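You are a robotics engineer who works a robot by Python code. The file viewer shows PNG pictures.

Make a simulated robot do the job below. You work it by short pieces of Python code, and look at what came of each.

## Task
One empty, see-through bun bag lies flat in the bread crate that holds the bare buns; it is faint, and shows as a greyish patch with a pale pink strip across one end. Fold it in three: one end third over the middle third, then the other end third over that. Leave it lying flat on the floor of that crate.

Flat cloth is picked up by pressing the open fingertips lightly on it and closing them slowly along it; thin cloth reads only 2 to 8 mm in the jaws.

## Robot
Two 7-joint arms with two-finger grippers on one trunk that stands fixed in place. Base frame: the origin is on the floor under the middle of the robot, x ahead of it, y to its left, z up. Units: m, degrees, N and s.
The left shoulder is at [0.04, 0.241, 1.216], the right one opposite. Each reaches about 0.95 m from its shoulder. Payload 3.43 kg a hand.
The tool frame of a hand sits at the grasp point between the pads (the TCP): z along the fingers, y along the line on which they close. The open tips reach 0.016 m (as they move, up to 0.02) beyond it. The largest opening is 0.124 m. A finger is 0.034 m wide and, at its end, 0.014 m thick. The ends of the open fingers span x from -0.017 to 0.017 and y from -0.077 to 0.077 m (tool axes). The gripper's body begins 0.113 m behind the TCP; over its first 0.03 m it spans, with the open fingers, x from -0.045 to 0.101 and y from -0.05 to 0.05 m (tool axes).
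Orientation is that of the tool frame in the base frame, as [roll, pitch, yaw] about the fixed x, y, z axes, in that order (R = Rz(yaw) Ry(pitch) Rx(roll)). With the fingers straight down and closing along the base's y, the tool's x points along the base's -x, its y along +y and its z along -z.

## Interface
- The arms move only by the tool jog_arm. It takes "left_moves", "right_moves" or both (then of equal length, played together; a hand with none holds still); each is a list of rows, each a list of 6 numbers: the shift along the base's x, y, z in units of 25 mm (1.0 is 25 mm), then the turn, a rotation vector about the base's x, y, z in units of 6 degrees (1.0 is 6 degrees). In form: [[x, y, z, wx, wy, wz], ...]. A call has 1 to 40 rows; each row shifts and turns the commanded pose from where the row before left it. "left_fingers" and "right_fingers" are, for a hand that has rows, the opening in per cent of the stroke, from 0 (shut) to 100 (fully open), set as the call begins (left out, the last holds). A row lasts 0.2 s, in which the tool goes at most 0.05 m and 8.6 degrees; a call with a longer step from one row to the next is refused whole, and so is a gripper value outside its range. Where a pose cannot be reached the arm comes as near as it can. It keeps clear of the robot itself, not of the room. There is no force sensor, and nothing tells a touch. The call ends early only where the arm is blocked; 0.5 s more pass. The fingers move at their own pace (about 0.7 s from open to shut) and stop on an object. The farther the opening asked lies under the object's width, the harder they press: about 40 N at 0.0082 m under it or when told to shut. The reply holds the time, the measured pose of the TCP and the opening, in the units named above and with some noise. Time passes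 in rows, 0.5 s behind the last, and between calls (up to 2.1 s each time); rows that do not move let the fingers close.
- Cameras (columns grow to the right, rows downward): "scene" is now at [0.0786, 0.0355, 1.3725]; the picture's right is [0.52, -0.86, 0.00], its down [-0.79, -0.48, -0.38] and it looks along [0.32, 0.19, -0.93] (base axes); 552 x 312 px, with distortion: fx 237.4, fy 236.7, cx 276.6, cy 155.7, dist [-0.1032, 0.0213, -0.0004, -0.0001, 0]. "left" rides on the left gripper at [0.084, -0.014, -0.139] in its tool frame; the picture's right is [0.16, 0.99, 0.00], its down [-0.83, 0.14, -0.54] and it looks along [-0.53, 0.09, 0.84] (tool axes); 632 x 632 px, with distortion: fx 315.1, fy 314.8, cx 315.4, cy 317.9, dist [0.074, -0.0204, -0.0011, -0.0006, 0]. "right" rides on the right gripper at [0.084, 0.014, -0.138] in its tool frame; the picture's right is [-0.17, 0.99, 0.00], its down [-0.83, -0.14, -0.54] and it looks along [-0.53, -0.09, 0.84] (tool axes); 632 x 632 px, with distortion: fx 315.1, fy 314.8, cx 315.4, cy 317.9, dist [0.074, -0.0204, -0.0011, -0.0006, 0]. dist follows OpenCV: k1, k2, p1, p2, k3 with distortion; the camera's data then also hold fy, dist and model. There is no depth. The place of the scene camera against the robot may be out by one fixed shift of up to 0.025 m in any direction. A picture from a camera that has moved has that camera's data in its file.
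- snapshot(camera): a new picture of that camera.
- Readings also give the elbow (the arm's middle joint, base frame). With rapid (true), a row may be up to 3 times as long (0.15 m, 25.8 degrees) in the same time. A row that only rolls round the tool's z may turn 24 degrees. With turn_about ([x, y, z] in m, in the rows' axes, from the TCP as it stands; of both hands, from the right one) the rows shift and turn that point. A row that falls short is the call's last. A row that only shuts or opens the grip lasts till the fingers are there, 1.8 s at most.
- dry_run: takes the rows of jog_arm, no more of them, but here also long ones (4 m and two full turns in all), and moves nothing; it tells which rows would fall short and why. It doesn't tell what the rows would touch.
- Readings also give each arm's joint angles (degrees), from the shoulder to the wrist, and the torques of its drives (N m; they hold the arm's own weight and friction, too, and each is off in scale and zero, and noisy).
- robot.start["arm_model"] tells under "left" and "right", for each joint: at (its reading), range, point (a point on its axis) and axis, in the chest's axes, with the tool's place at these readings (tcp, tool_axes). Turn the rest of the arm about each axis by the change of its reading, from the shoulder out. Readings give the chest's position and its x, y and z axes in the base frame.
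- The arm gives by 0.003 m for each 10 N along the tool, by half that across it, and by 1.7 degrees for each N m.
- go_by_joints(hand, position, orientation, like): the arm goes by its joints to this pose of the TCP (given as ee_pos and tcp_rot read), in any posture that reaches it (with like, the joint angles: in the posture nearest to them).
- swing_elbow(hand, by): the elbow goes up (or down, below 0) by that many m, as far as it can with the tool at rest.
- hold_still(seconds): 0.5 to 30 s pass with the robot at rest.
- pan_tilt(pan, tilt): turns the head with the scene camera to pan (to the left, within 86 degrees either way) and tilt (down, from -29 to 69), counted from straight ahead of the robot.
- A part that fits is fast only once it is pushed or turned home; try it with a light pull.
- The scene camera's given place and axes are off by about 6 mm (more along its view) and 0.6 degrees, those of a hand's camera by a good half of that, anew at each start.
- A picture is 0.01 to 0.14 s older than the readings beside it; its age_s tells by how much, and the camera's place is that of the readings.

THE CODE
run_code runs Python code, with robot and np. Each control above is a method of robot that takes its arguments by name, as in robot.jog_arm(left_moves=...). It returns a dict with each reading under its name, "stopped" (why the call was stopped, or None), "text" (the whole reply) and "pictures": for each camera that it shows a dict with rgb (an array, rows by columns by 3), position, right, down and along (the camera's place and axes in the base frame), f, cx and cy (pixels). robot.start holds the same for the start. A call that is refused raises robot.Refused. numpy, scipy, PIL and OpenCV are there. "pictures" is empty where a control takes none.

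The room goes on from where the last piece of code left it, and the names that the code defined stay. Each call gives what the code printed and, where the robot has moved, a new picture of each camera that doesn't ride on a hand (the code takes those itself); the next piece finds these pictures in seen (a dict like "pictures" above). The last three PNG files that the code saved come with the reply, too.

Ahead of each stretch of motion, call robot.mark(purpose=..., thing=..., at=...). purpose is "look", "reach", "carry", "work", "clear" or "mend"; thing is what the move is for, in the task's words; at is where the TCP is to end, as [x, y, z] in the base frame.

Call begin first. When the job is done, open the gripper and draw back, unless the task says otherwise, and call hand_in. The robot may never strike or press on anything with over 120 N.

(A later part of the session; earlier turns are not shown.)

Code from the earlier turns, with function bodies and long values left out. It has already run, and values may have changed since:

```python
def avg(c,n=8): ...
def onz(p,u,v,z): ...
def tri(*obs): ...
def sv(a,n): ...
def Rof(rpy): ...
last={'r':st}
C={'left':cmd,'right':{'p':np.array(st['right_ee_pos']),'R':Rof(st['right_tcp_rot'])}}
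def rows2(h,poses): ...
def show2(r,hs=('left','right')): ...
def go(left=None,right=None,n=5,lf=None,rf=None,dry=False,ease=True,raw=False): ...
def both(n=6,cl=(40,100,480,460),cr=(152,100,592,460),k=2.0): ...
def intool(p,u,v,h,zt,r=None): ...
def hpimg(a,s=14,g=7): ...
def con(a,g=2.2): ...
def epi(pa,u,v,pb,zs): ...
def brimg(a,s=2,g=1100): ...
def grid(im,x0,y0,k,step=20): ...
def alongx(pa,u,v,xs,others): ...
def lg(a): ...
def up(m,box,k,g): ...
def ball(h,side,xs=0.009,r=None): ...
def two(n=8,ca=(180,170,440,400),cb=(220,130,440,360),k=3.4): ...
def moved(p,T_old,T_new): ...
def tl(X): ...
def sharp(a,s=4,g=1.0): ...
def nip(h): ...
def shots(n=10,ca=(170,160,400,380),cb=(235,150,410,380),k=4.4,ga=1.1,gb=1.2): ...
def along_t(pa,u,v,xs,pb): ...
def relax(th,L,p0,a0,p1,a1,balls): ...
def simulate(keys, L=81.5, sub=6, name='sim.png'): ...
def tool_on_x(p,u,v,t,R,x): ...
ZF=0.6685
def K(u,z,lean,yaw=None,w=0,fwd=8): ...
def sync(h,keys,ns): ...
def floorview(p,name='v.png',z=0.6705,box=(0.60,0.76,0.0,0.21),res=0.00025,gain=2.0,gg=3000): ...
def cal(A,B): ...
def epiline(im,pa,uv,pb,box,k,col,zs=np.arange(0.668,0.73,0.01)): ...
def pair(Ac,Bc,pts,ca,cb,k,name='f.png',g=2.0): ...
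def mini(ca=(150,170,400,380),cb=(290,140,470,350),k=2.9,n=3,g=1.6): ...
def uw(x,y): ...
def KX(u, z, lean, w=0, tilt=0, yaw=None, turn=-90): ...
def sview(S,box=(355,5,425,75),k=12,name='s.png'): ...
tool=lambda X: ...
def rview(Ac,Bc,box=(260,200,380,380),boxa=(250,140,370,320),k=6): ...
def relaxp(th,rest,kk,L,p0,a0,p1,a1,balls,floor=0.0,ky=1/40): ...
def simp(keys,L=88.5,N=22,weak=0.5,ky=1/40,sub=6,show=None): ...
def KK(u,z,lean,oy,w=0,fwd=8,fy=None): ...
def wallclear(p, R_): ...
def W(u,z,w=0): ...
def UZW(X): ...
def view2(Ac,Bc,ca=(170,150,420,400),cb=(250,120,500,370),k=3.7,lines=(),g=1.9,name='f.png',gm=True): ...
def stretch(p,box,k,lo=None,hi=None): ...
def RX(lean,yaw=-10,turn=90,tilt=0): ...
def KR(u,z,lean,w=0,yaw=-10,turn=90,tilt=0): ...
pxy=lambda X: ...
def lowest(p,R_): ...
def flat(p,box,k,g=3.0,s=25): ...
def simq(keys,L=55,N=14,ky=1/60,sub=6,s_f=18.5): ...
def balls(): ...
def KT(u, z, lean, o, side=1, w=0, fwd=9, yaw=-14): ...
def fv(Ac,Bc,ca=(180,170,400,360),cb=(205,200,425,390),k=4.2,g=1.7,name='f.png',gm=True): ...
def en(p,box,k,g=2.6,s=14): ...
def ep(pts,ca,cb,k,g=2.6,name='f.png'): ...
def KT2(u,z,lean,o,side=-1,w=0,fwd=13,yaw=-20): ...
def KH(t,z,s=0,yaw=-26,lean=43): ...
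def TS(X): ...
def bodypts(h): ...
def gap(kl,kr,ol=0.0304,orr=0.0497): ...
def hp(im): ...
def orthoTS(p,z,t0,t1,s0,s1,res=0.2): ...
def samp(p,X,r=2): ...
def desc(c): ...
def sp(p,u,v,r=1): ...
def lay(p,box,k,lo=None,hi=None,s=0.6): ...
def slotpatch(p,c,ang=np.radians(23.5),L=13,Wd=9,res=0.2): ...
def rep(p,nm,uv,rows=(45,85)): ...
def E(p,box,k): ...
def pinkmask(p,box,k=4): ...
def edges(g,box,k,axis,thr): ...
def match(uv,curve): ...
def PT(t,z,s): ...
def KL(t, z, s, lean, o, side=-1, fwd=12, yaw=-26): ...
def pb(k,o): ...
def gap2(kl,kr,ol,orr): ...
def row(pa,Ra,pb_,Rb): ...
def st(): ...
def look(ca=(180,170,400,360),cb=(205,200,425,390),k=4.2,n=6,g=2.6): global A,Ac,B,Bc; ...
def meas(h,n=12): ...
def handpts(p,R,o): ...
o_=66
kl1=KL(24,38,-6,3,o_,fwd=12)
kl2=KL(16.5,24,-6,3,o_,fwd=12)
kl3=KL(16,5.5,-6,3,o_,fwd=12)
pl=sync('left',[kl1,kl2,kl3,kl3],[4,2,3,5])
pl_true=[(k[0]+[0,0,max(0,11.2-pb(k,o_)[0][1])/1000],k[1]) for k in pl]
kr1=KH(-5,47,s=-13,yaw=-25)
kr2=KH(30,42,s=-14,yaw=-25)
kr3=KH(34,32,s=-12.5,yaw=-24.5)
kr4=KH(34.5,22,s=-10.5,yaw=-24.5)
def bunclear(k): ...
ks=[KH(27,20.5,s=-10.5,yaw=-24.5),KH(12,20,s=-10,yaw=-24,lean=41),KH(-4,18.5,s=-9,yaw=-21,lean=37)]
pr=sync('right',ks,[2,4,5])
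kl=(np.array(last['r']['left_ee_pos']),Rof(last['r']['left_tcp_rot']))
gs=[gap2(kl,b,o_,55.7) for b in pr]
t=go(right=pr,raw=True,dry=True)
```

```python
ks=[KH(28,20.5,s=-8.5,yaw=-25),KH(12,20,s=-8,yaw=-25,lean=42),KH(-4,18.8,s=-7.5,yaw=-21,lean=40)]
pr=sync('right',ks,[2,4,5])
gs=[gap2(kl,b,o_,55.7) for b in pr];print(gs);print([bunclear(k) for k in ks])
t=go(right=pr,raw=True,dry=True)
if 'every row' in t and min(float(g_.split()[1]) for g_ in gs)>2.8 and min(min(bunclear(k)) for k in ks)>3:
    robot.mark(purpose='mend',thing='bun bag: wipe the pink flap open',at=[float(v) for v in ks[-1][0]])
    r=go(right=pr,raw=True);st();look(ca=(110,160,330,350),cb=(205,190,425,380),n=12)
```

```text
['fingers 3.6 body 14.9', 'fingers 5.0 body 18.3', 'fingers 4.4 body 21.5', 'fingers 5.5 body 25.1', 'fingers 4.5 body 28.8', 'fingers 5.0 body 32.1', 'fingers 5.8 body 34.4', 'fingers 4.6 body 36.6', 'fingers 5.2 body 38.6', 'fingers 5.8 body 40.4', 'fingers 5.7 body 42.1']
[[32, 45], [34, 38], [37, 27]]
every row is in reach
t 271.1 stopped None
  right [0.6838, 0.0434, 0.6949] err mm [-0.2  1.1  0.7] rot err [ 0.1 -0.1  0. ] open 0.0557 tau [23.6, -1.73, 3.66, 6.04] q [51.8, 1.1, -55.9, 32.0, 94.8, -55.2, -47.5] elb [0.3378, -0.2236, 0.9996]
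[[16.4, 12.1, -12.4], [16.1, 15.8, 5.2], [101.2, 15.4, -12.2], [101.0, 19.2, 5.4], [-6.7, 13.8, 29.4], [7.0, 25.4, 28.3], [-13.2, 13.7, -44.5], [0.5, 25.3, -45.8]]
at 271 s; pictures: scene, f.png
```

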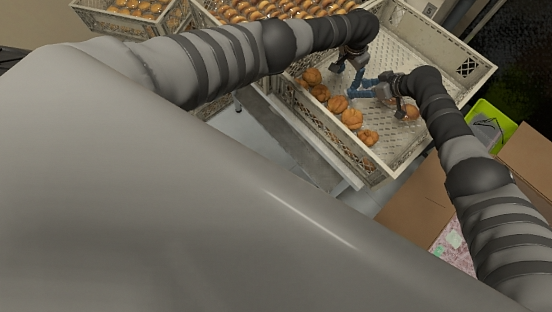

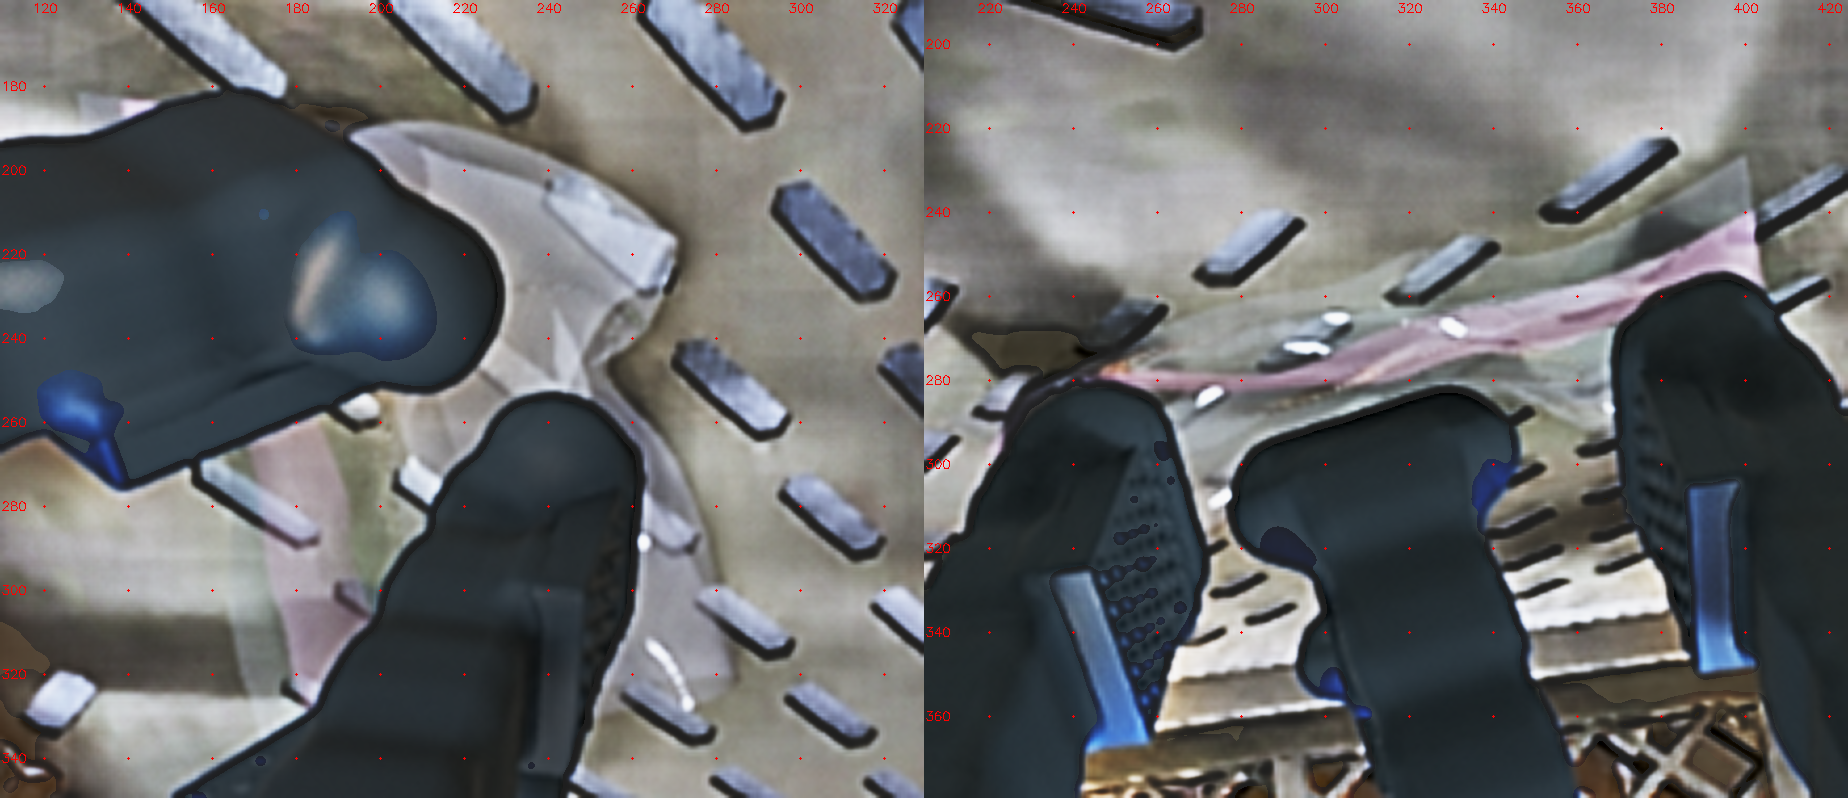

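```python
A=avg('left',20);B=avg('right',20);Ac,Bc=cal(A,B)
o=tri((Ac,128,182),(Bc,400,227));print('near corner',TS(o[0]),o[1])
o=tri((Ac,138.5,183.5),(Bc,401.5,239));print('pink near',TS(o[0]),o[1])
for nm,uv in [('edge',(165,320)),('edge',(164,295)),('pink out',(178,305)),('pink in',(193,290)),('plain edge',(204,270)),('plain edge',(204,255)),('heel near',(271,218)),('notch',(254,247)),('heel',(275,280)),('heel far',(284,320))]: print(nm,[TS(onz(Ac,*uv,ZF+z/1000)).tolist() for z in (3,8)])
ep([(128,182),(165,320),(164,295),(178,305),(193,290),(204,270)],(115,170,295,345),(215,215,415,320),4.9,g=3.2)
```

```text
near corner [-33.   -0.7 -48.2] [array([-3.3, -5.6]), array([-4.5,  2.6])]
pink near [-27.3   2.3 -49.7] [array([-3. , -5.4]), array([-4.1,  2.4])]
edge [[-30.9, 3.0, 35.2], [-28.3, 8.0, 29.6]]
edge [[-27.9, 3.0, 14.5], [-25.4, 8.0, 9.8]]
pink out [[-21.5, 3.0, 21.2], [-19.3, 8.0, 16.2]]
pink in [[-11.7, 3.0, 8.2], [-9.9, 8.0, 3.6]]
plain edge [[-4.5, 3.0, -6.8], [-2.9, 8.0, -10.8]]
plain edge [[-3.6, 3.0, -16.3], [-2.0, 8.0, -20.0]]
heel near [[28.7, 3.0, -42.0], [29.0, 8.0, -44.7]]
notch [[21.1, 3.0, -25.2], [21.7, 8.0, -28.5]]
heel [[32.5, 3.0, -6.2], [32.8, 8.0, -10.2]]
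heel far [[39.8, 3.0, 24.0], [39.8, 8.0, 18.9]]
at 271 s; pictures: f.png
```

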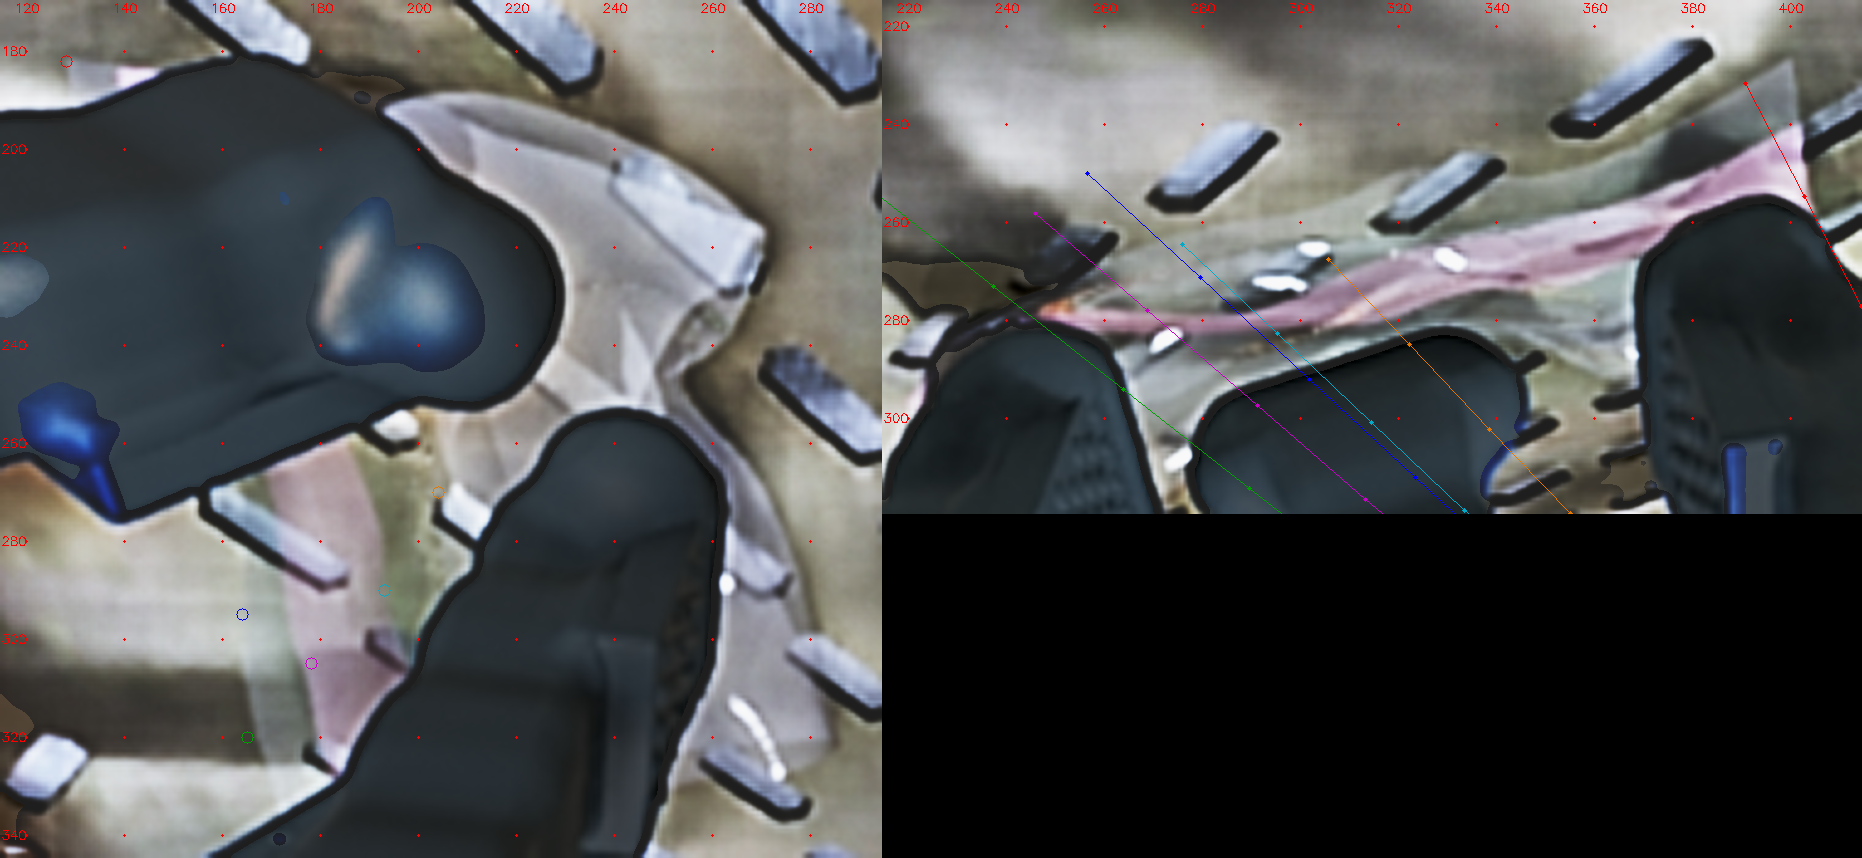

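```python
Ap=Ac
ks=[KH(-9,17,s=-7.5,yaw=-21,lean=40),KH(-10,13.5,s=-7.5,yaw=-21,lean=40),KH(-24,13.5,s=-6.5,yaw=-21,lean=40)]
pr=sync('right',ks,[2,2,6])
print([bunclear(k) for k in ks])
robot.mark(purpose='mend',thing='bun bag: stretch out the gathered film',at=[float(v) for v in ks[-1][0]])
r=go(right=pr,raw=True);st();look(ca=(90,160,310,350),cb=(205,190,425,380),n=12)
```

```text
[[37, 24], [34, 22], [39, 20]]
t 273.6 stopped None
  right [0.6759, 0.025, 0.6917] err mm [-0.3  1.1  2.8] rot err [ 0.3 -0.2  0.1] open 0.0557 tau [20.19, 0.56, 3.53, 4.24] q [49.7, 5.0, -56.0, 38.1, 94.0, -55.8, -45.1] elb [0.3316, -0.2476, 0.9917]
[[14.2, 11.2, -14.0], [14.1, 14.9, 3.7], [99.1, 14.5, -13.8], [98.8, 18.3, 3.8], [-26.6, 10.6, 30.4], [-12.9, 22.2, 29.1], [-33.2, 10.5, -43.6], [-19.5, 22.1, -44.8]]
at 274 s; pictures: scene, f.png
```

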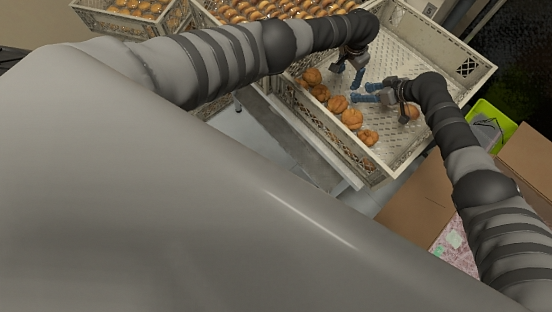

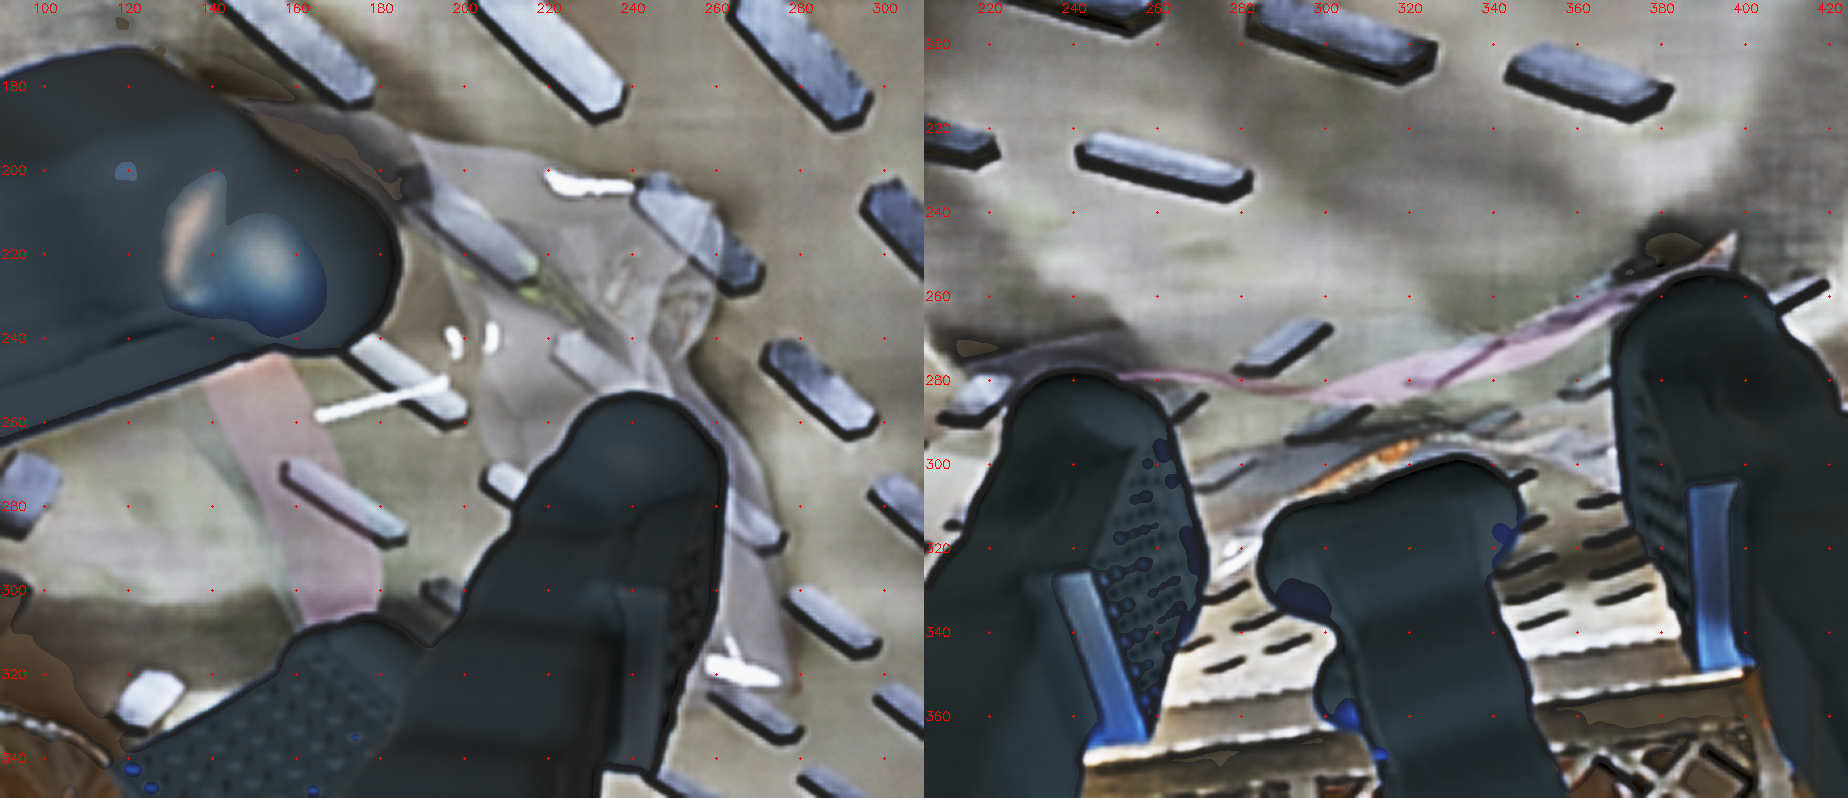

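```python
A=avg('left',24);B=avg('right',24);Ac,Bc=cal(A,B)
sv(np.hstack([en(Ac,(125,170,290,345),5.7,4.0,7),lay(Ac,(125,170,290,345),5.7,0.17,0.44)]),'a.png')
for nm,uv in [('edge',(131,258)),('edge',(152,290)),('pink out',(146,260)),('pink in',(166,255)),('pink in',(180,295)),('plain edge',(205,250)),('plain edge',(196,225)),('plain corner',(189,192)),('heel near',(262,210)),('notch',(254,247)),('heel',(273,280)),('heel far',(279,322))]: print(nm,[TS(onz(Ac,*uv,ZF+z/1000)).tolist() for z in (3,8)])
```

```text
0.17 0.44
edge [[-40.7, 3.0, -8.9], [-37.9, 8.0, -12.8]]
edge [[-35.1, 3.0, 11.4], [-32.4, 8.0, 6.7]]
pink out [[-33.8, 3.0, -8.9], [-31.1, 8.0, -12.8]]
pink in [[-23.5, 3.0, -13.7], [-21.2, 8.0, -17.5]]
pink in [[-20.7, 3.0, 12.7], [-18.7, 8.0, 8.0]]
plain edge [[-4.2, 3.0, -20.1], [-2.7, 8.0, -23.6]]
plain edge [[-6.9, 3.0, -33.3], [-5.3, 8.0, -36.3]]
plain corner [[-7.9, 3.0, -48.7], [-6.2, 8.0, -51.2]]
heel near [[23.2, 3.0, -45.9], [23.7, 8.0, -48.5]]
notch [[19.7, 3.0, -25.9], [20.4, 8.0, -29.2]]
heel [[30.1, 3.0, -6.6], [30.3, 8.0, -10.6]]
heel far [[35.6, 3.0, 25.9], [35.7, 8.0, 20.6]]
at 274 s; pictures: a.png
```

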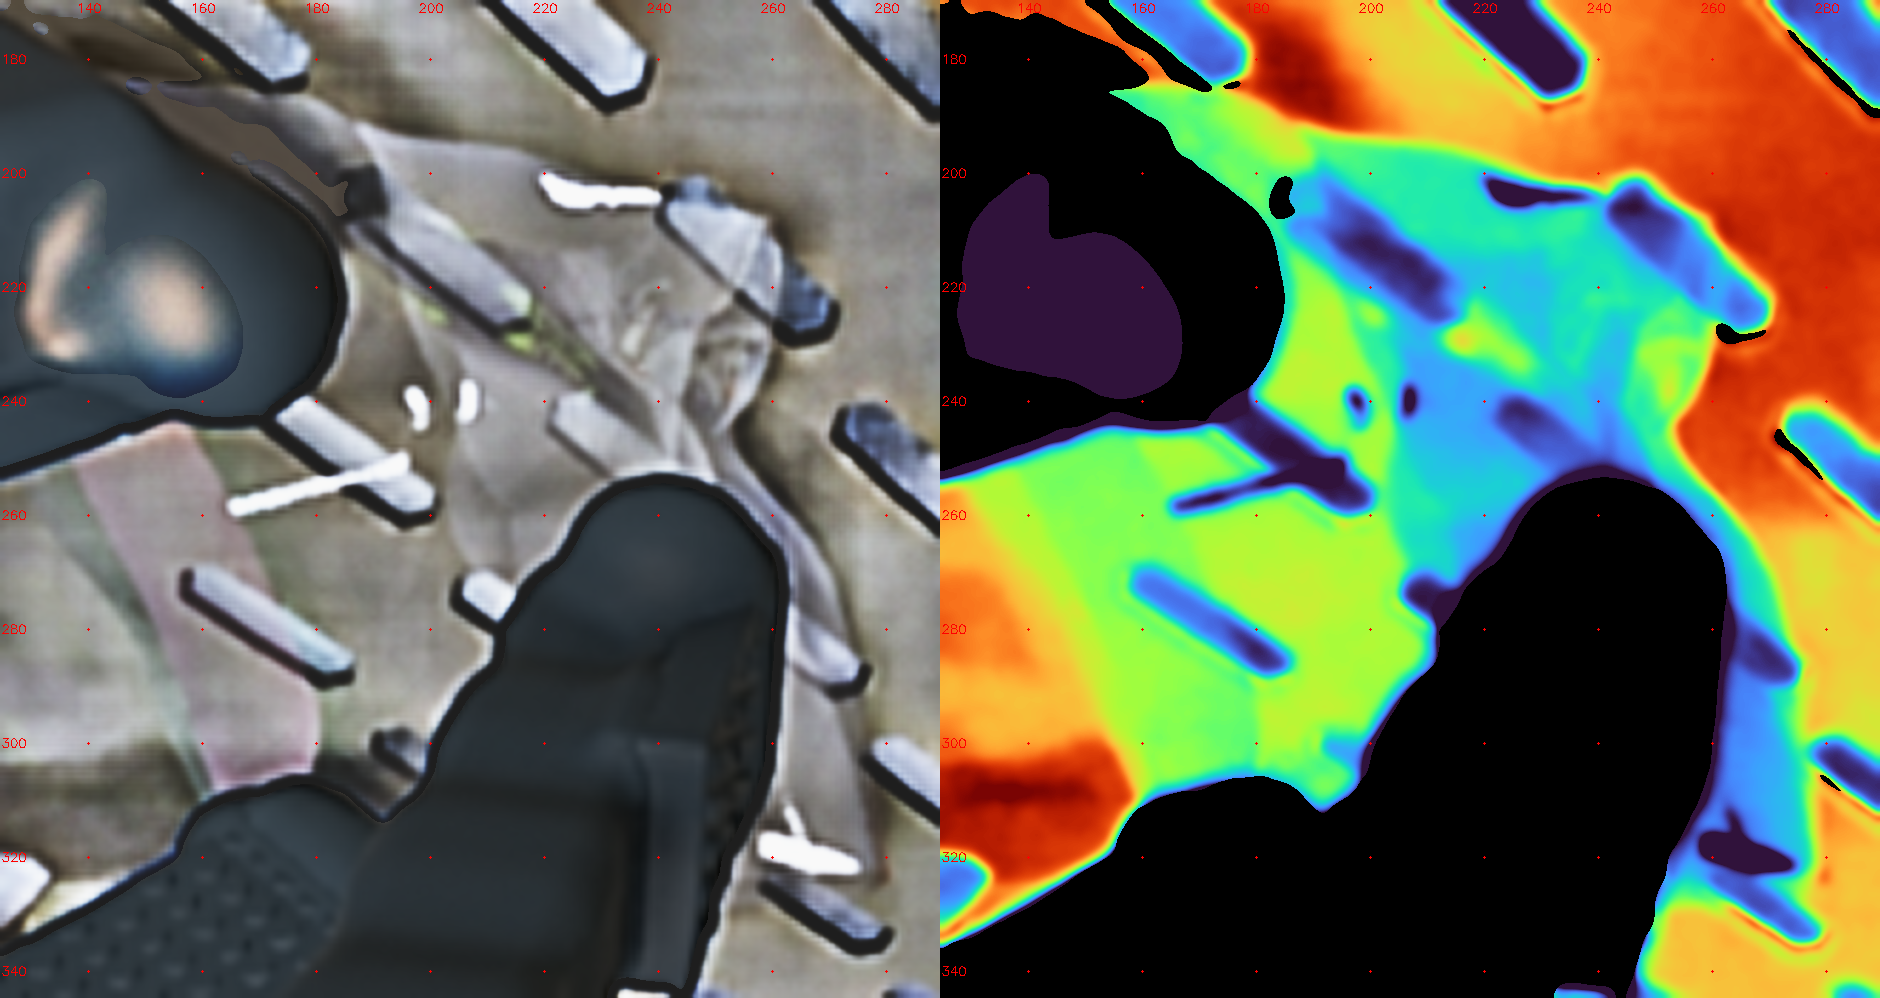

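```python
ks=[KL(15,16,-5,3,o_),KL(10,32,-3,2,o_),KL(-4,46,2,0,o_,fwd=13)]
pl=sync('left',ks,[2,2,3])
kr=(C['right']['p'],C['right']['R']);print([gap2(a,kr,o_,55.7) for a in ks],[wallclear(*k) for k in ks])
t=go(left=pl,raw=True,dry=True)
if 'every row' in t:
    robot.mark(purpose='mend',thing='bun bag: lift the pin to find the gathered film',at=[float(v) for v in ks[-1][0]])
    go(left=pl,raw=True);st();look(ca=(190,140,410,330),cb=(205,210,425,400),n=24,g=3.2)
    sv(np.hstack([en(Ac,(235,150,365,300),7,4.0,7),lay(Ac,(235,150,365,300),7,0.17,0.44)]),'a.png')
```

```text
['fingers 9.7 body 59.7', 'fingers 9.2 body 61.6', 'fingers 7.7 body 52.6'] [(35, 252), (38, 249), (49, 240)]
every row is in reach
t 275.4 stopped None
  left [0.7109, 0.0844, 0.7251] err mm [-0.5  2.  -0.2] rot err [0.  0.1 0. ] open 0.0663 tau [27.59, -0.59, 6.31, 6.17] q [60.1, 3.9, -62.6, 35.9, 74.7, -78.4, 24.6] elb [0.3659, 0.2397, 1.0459]
[[-2.6, 45.8, -8.0], [-2.6, 49.8, 9.4], [82.3, 45.8, -8.1], [82.3, 49.8, 9.5], [-27.7, 11.5, 32.4], [-14.0, 23.1, 31.1], [-34.4, 11.5, -41.6], [-20.8, 23.1, -42.8]]
0.17 0.44
at 275 s; pictures: scene, f.png, a.png
```

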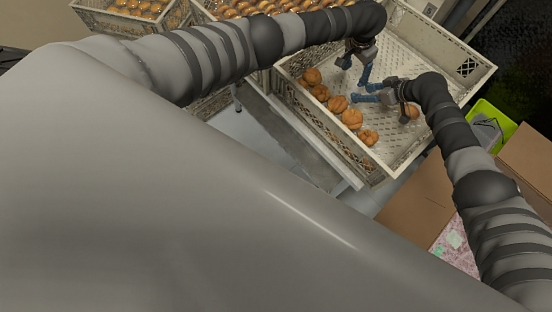

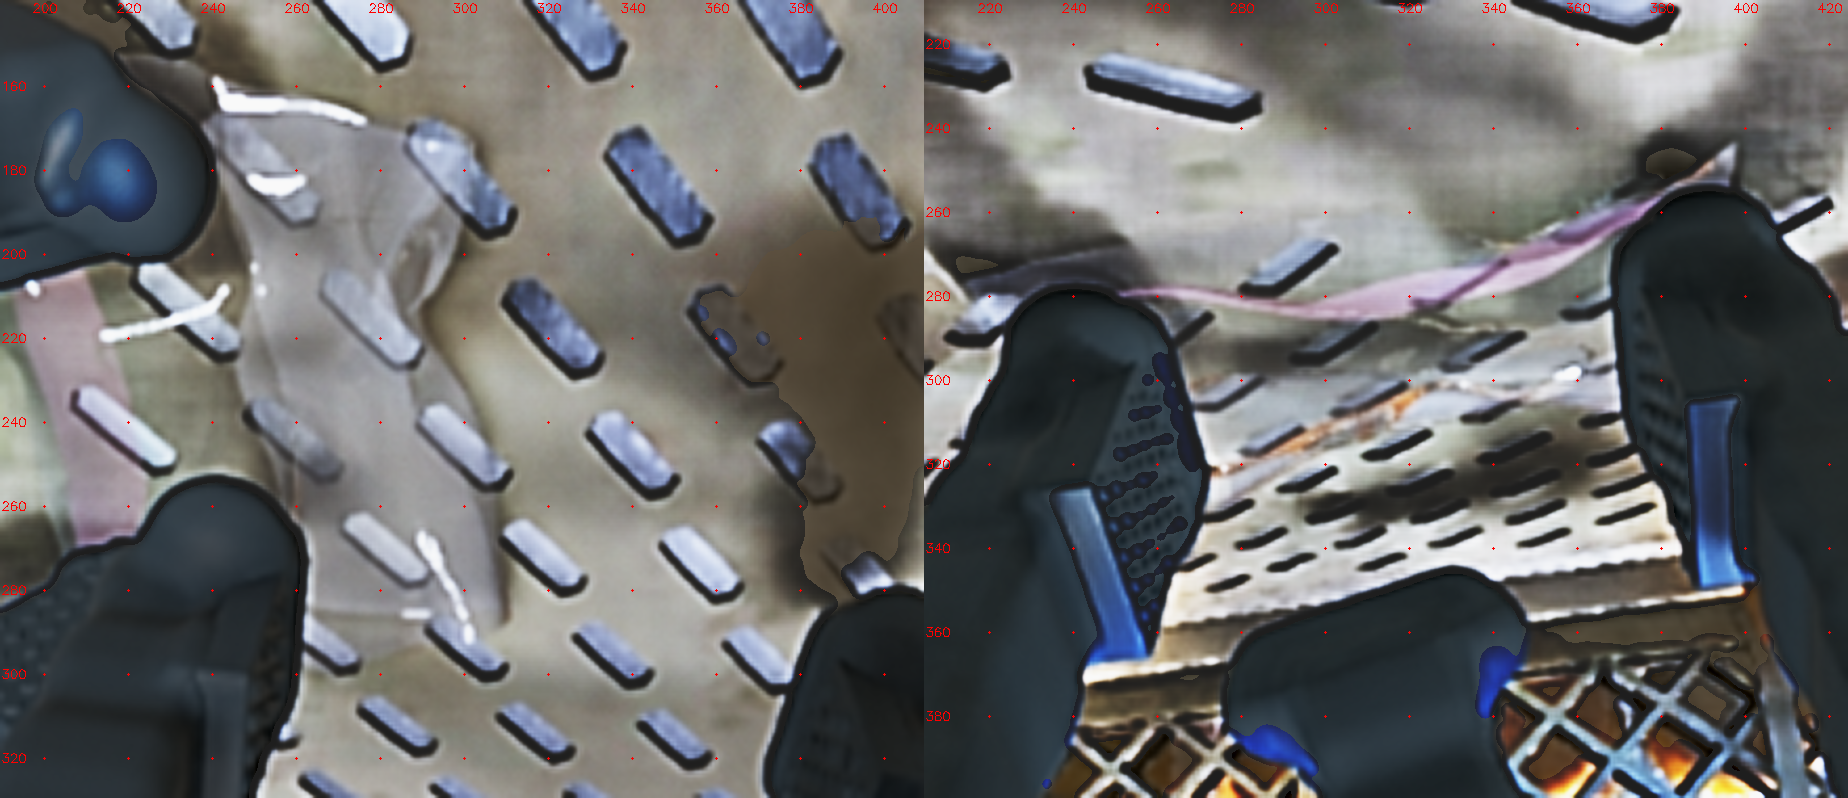

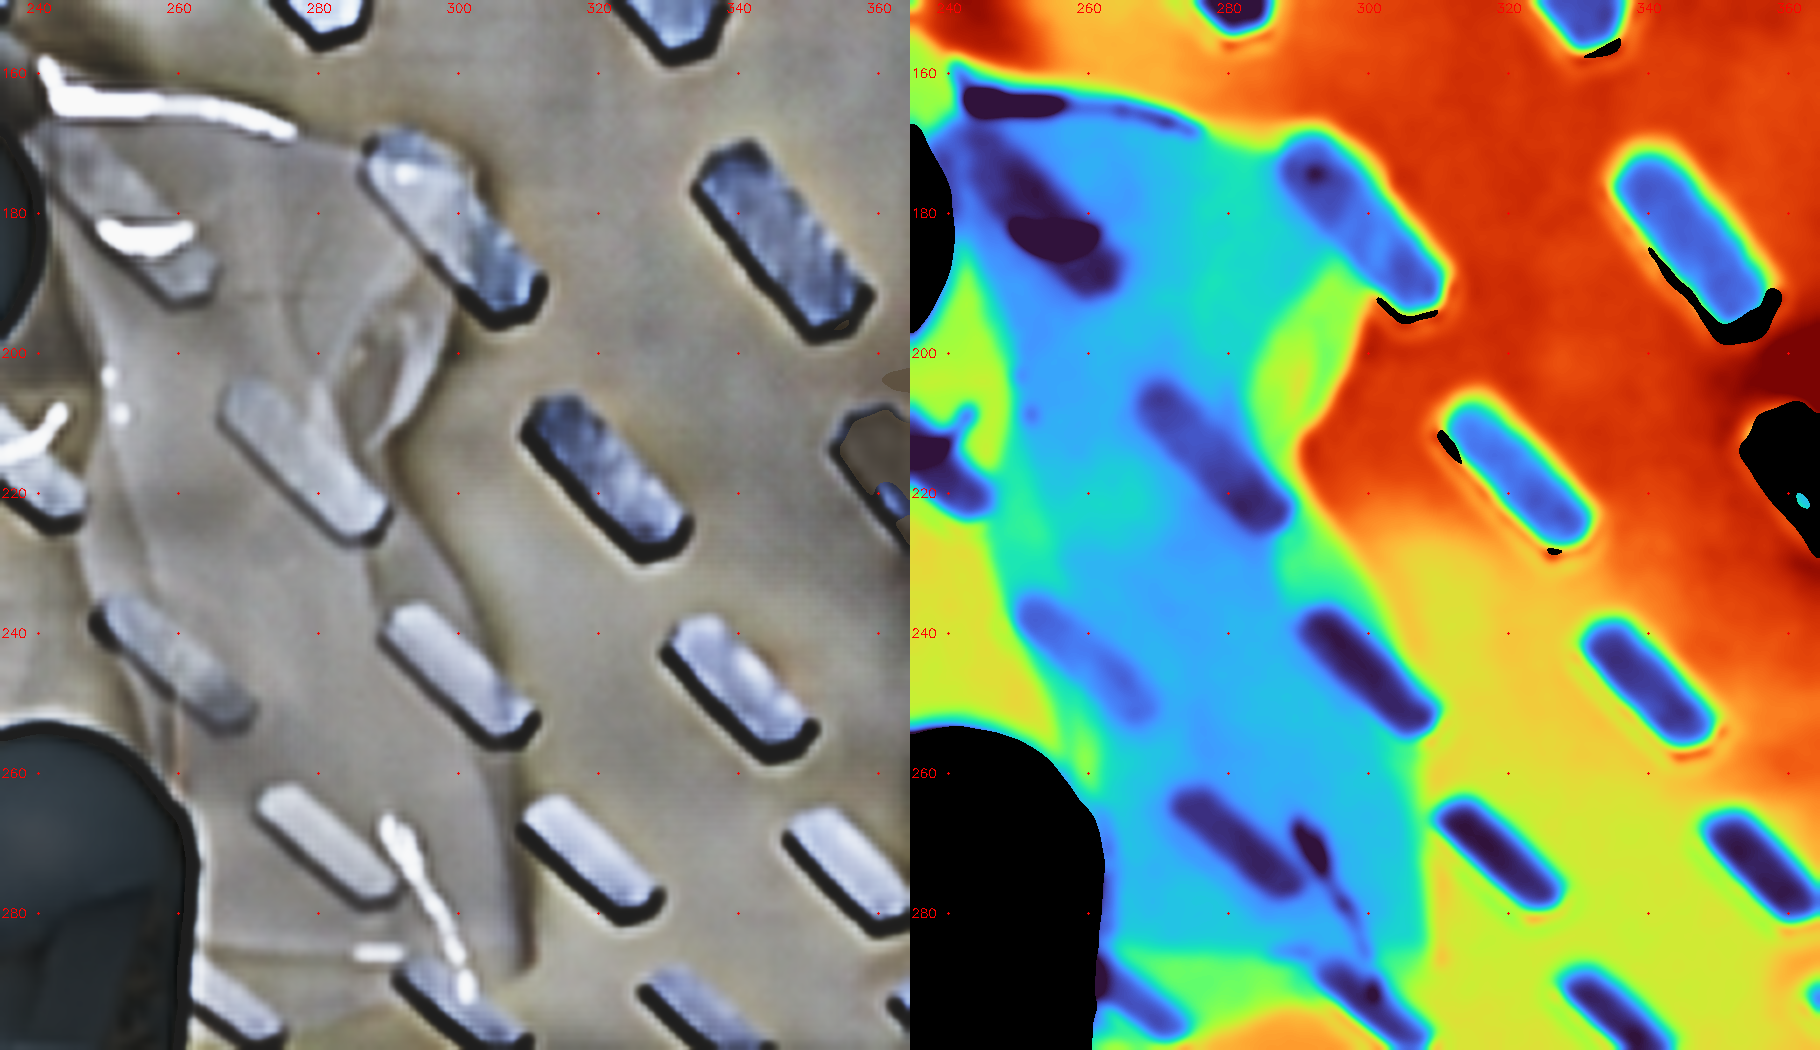

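```python
for nm,uv in [('edge',(241,160)),('edge',(243,185)),('edge',(250,205)),('edge',(246,228)),('edge2',(256,235)),('edge',(259,258)),('flap far',(263,285)),('bottom far',(275,298)),('heel near',(302,176)),('heel',(298,198)),('notch',(290,214)),('heel',(303,240)),('heel',(309,265)),('heel far',(310,287))]: print(nm,TS(onz(Ac,*uv,ZF+0.003)))
```

```text
edge [-11.5   3.  -45.7]
edge [-10.7   3.  -33.2]
edge [ -7.1   3.  -22.7]
edge [-9.5  3.  -7.9]
edge2 [-3.6  3.  -4.3]
edge [-1.4  3.  12.2]
flap far [ 1.8  3.  34.4]
bottom far [10.8  3.  44.9]
heel near [ 19.9   3.  -43.7]
heel [ 19.1   3.  -31.8]
notch [ 15.6   3.  -21.7]
heel [24.9  3.  -6.3]
heel [31.1  3.  11.4]
heel far [34.3  3.  29.7]
at 275 s; pictures: none, as the robot has not moved
```

```python
o_=20
kr1=KH(-24,24,s=-6.5,yaw=-21,lean=40);kr2=KH(-16,37,s=-6,yaw=-19,lean=42)
kl1=KL(22,44,-7,3,o_,fwd=12,yaw=-19)
pr=sync('right',[kr1,kr2],[3,3]);pl=sync('left',[kl1],[6])
print([gap2(a,b,o_,52) for a,b in zip(pl,pr)],wallclear(*kl1))
t=go(left=pl,right=pr,raw=True,dry=True)
if 'every row' in t:
    robot.mark(purpose='mend',thing='bun bag: stretch out the gathered film',at=[float(v) for v in kr2[0]])
    go(left=pl,right=pr,raw=True,lf=16);st();look(ca=(150,150,370,340),cb=(205,170,425,360),n=16,g=3.2)
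```

```text
['fingers 22.7 body 54.7', 'fingers 21.1 body 51.9', 'fingers 19.3 body 49.3', 'fingers 16.2 body 48.0', 'fingers 12.4 body 45.2', 'fingers 9.7 body 42.0'] (64, 232)
every row is in reach
t 276.9 stopped None
  left [0.7027, 0.0887, 0.725] err mm [ 0.4 -0.5  0.8] rot err [ 0.1 -0.1 -0.3] open 0.0191 tau [26.82, 0.01, 6.32, 5.77] q [59.1, 5.1, -64.6, 41.1, 71.3, -82.1, 37.7] elb [0.3614, 0.2468, 1.0383]
  right [0.6811, 0.0305, 0.7122] err mm [ 0.9 -0.1  0. ] rot err [-0.2 -0.1 -0.1] open 0.0557 tau [23.91, -2.23, 4.79, 5.81] q [50.5, 5.5, -54.9, 39.7, 95.8, -58.2, -45.7] elb [0.3349, -0.2508, 0.9971]
[[21.2, 44.8, -15.3], [23.0, 48.6, 2.2], [58.6, 46.9, -19.7], [60.5, 50.6, -2.2], [-17.9, 31.1, 32.5], [-4.6, 43.1, 30.9], [-26.8, 30.9, -41.2], [-13.5, 42.9, -42.8]]
at 277 s; pictures: scene, f.png
```

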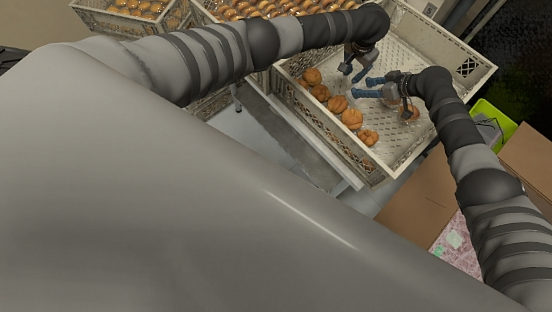

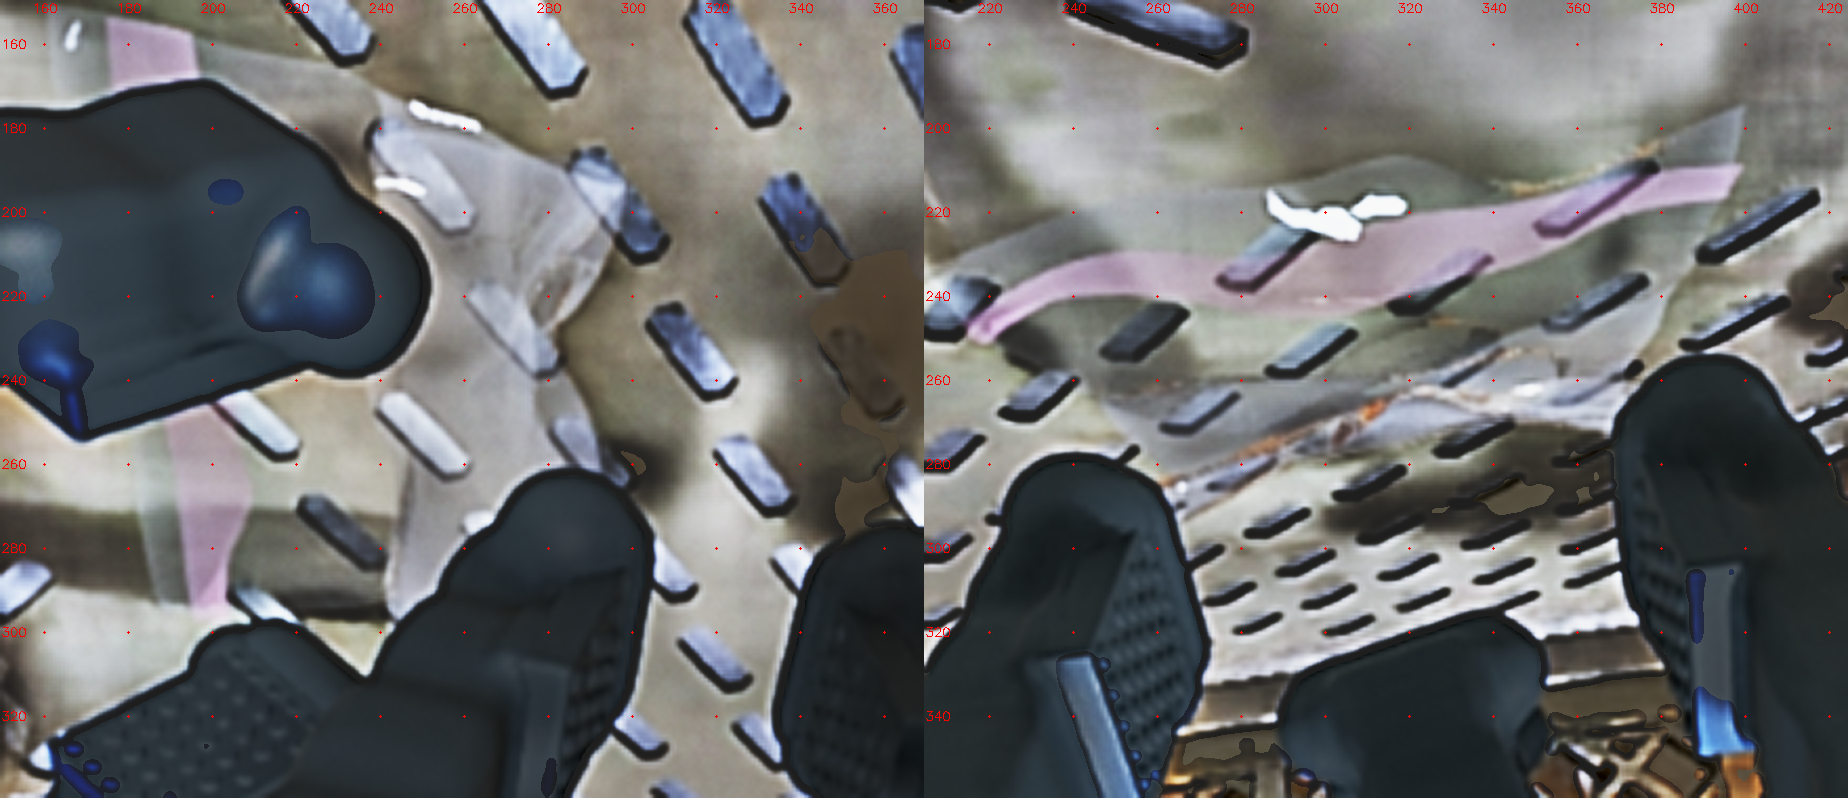

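```python
for nm,uv in [('corner',(238,170)),('edge',(243,245)),('edge',(246,262)),('edge',(242,292)),('heel near',(297,195)),('notch',(282,232)),('heel',(293,255)),('lip near',(162,150)),('lip far',(186,294))]: print(nm,TS(onz(Ac,*uv,ZF+0.003)))
kr1=KH(3,33,s=-5.5,yaw=-18);kr2=KH(4.5,13,s=-5.5,yaw=-18)
kl1=KL(15,30,-7,3,o_,fwd=12,yaw=-19);kl2=KL(14.5,7,-7,3,o_,fwd=12,yaw=-19)
pr=sync('right',[kr1,kr2,kr2],[3,4,2]);pl=sync('left',[kl1,kl2],[4,5])
gs=[gap2(a,b,o_,52) for a,b in zip(pl,pr)];print(gs,pb(kl2,o_))
print([TS(kr2[0]+kr2[1].apply([0.009,sd*(0.026+0.0093),0.009])).tolist() for sd in(-1,1)])
t=go(left=pl,right=pr,raw=True,dry=True)
```

```text
corner [-13.3   3.  -48.1]
edge [-6.4  3.  -5.3]
edge [-3.3  3.   6.6]
edge [-3.1  3.  32.2]
heel near [ 18.1   3.  -44.1]
notch [ 14.6   3.  -20.4]
heel [24.3  3.  -6.6]
lip near [-48.6   3.  -46.8]
lip far [-39.3   3.   44.2]
['fingers 5.0 body 31.7', 'fingers 5.2 body 23.1', 'fingers 3.3 body 18.9', 'fingers 3.9 body 17.6', 'fingers 3.0 body 17.3', 'fingers 3.5 body 17.2', 'fingers 2.7 body 16.7', 'fingers 4.1 body 16.0', 'fingers 3.0 body 15.5'] [[13.5, 7.0, -15.8], [15.5, 10.7, 1.7], [51.8, 9.0, -20.4], [53.8, 12.8, -2.9]]
[[2.9, 6.9, 30.4], [-7.0, 6.9, -39.5]]
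every row is in reach
at 277 s; pictures: scene
```

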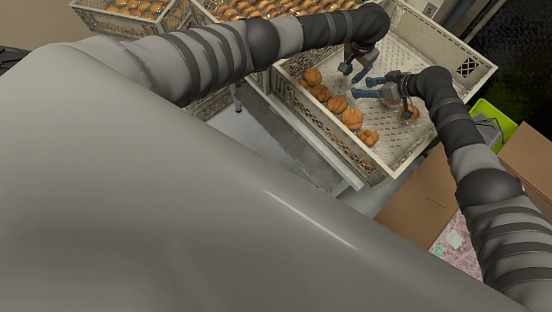

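```python
kr1=KH(3,33,s=-7.5,yaw=-18);kr2=KH(4.5,13,s=-7,yaw=-18)
kl1=KL(15,30,-6.5,3,o_,fwd=12,yaw=-19);kl2=KL(14.5,7.5,-6.5,3,o_,fwd=12,yaw=-19);kl3=KL(29,8,-8.5,3,o_,fwd=12,yaw=-19)
pr=sync('right',[kr1,kr2,kr2],[3,4,9]);pl=sync('left',[kl1,kl2,kl2,kl3],[4,5,1,6])
gs=[gap2(a,b,o_,55.7) for a,b in zip(pl,pr)];print(gs)
t=go(left=pl,right=pr,raw=True,dry=True)
if 'every row' in t and min(float(g_.split()[1]) for g_ in gs)>3:
    robot.mark(purpose='mend',thing='bun bag: stretch out the gathered film',at=[float(v) for v in kl3[0]])
    go(left=pl,right=pr,raw=True);st();look(ca=(140,170,360,360),cb=(205,200,425,390),n=16,g=3.2)
```

```text
['fingers 5.5 body 31.7', 'fingers 6.2 body 23.1', 'fingers 5.9 body 18.7', 'fingers 6.1 body 17.4', 'fingers 6.7 body 17.1', 'fingers 6.5 body 16.8', 'fingers 6.5 body 16.1', 'fingers 6.5 body 15.3', 'fingers 6.4 body 15.1', 'fingers 6.4 body 15.1', 'fingers 6.5 body 15.5', 'fingers 6.8 body 16.8', 'fingers 7.2 body 19.0', 'fingers 6.4 body 21.9', 'fingers 6.9 body 25.4', 'fingers 8.3 body 29.7']
every row is in reach
t 281.5 stopped None
  left [0.7032, 0.0966, 0.6879] err mm [-0.8  0.4 -0.3] rot err [-0.   0.1  0.1] open 0.0191 tau [26.35, -0.17, 5.36, 4.92] q [58.5, 1.3, -64.3, 30.3, 69.1, -74.4, 30.3] elb [0.3612, 0.2199, 1.0355]
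  right [0.6879, 0.051, 0.6928] err mm [-0.5  1.7  4.7] rot err [ 0.2 -0.2 -0.1] open 0.0557 tau [18.98, -2.2, 0.05, 4.25] q [55.4, -8.4, -29.6, 10.9, 85.6, -58.8, -68.2] elb [0.3539, -0.1735, 1.0328]
[[28.4, 7.8, -18.2], [30.4, 11.5, -0.6], [65.8, 9.7, -22.9], [67.8, 13.4, -5.3], [4.4, 11.7, 29.5], [17.5, 24.0, 27.8], [-5.7, 11.5, -44.1], [7.3, 23.8, -45.8]]
at 282 s; pictures: scene, f.png
```

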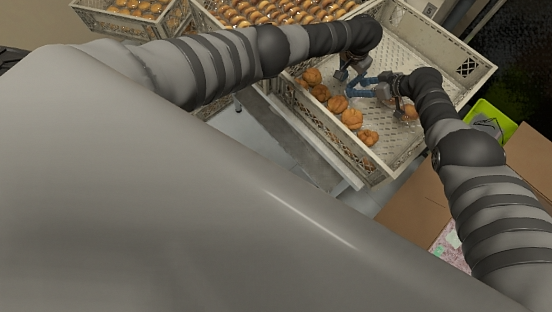

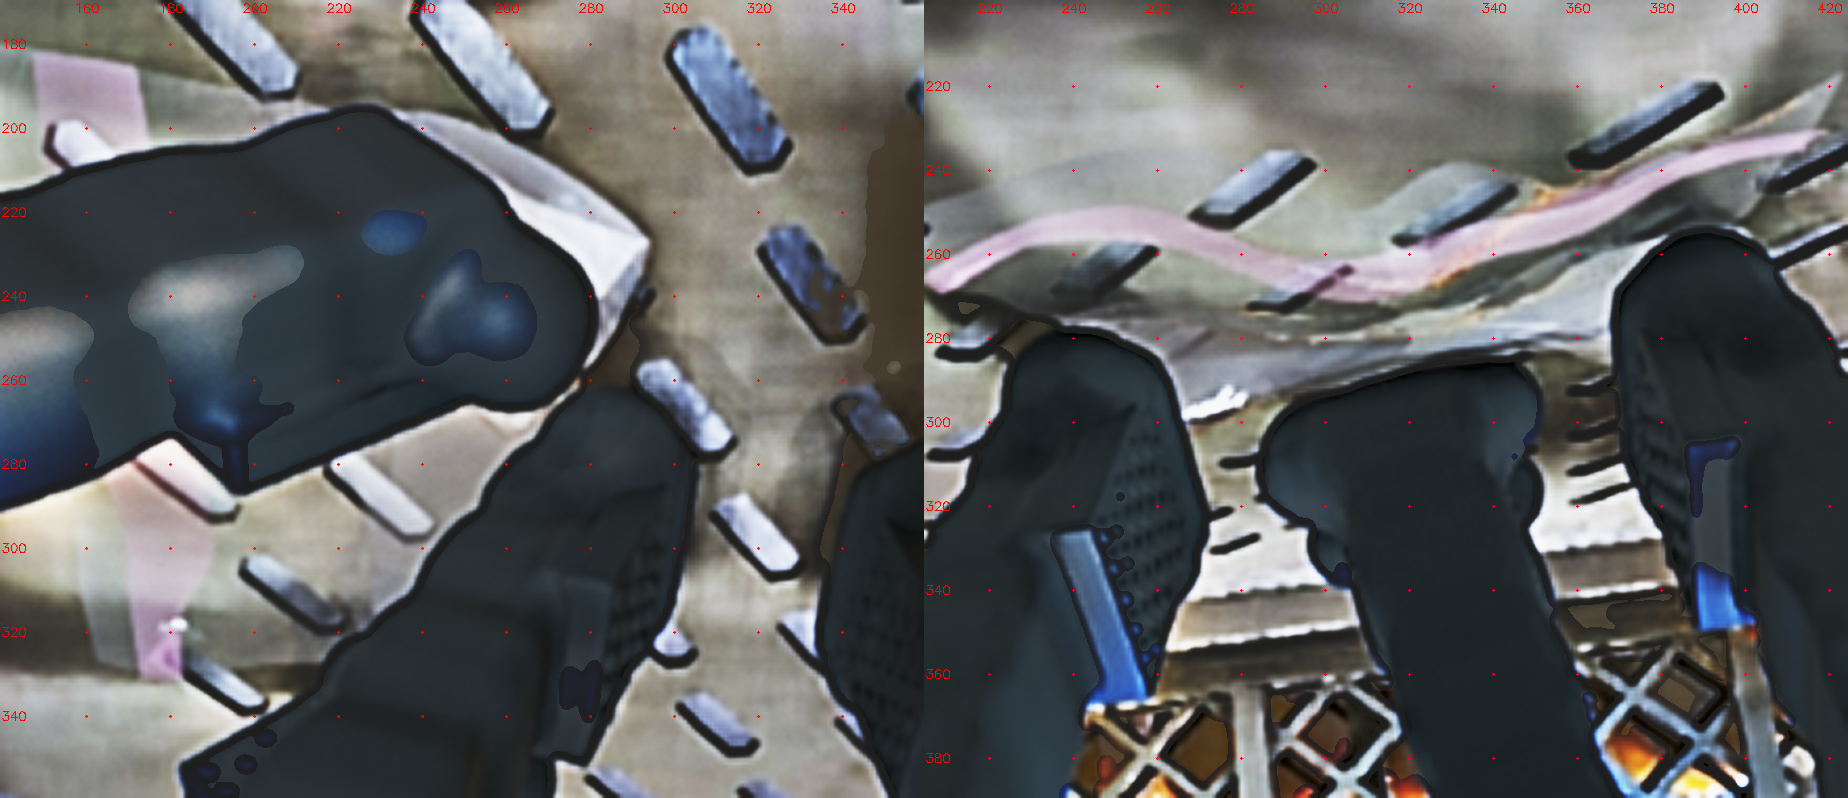

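```python
ks=[KL(29,18,-8.5,3,o_,fwd=12,yaw=-19),KL(34,32,-6,2,o_,fwd=12,yaw=-19),KL(44,42,-2,1,o_,fwd=12,yaw=-19)]
pl=sync('left',ks,[3,2,2]);print([wallclear(*k) for k in ks])
robot.mark(purpose='mend',thing='bun bag: stretch out the gathered film',at=[float(v) for v in ks[-1][0]])
go(left=pl,raw=True);st();look(ca=(120,140,340,330),cb=(205,200,425,390),n=16,g=3.2)
sv(np.hstack([en(Ac,(170,150,300,310),7,4.0,7),lay(Ac,(170,150,300,310),7,0.17,0.44)]),'a.png')
```

```text
[(53, 239), (47, 246), (39, 258)]
t 283.5 stopped None
  left [0.7171, 0.1082, 0.7216] err mm [0.6 1.1 0.1] rot err [0.  0.2 0.3] open 0.0191 tau [28.27, 0.45, 5.9, 5.86] q [60.4, 3.5, -61.4, 32.8, 72.4, -78.8, 29.7] elb [0.3642, 0.2352, 1.0487]
[[44.5, 42.1, -10.7], [46.7, 45.8, 6.8], [82.0, 42.8, -15.5], [84.1, 46.5, 1.9], [4.6, 11.6, 29.6], [17.6, 24.0, 27.8], [-5.7, 11.5, -44.0], [7.2, 23.9, -45.8]]
0.17 0.44
at 284 s; pictures: scene, f.png, a.png
```

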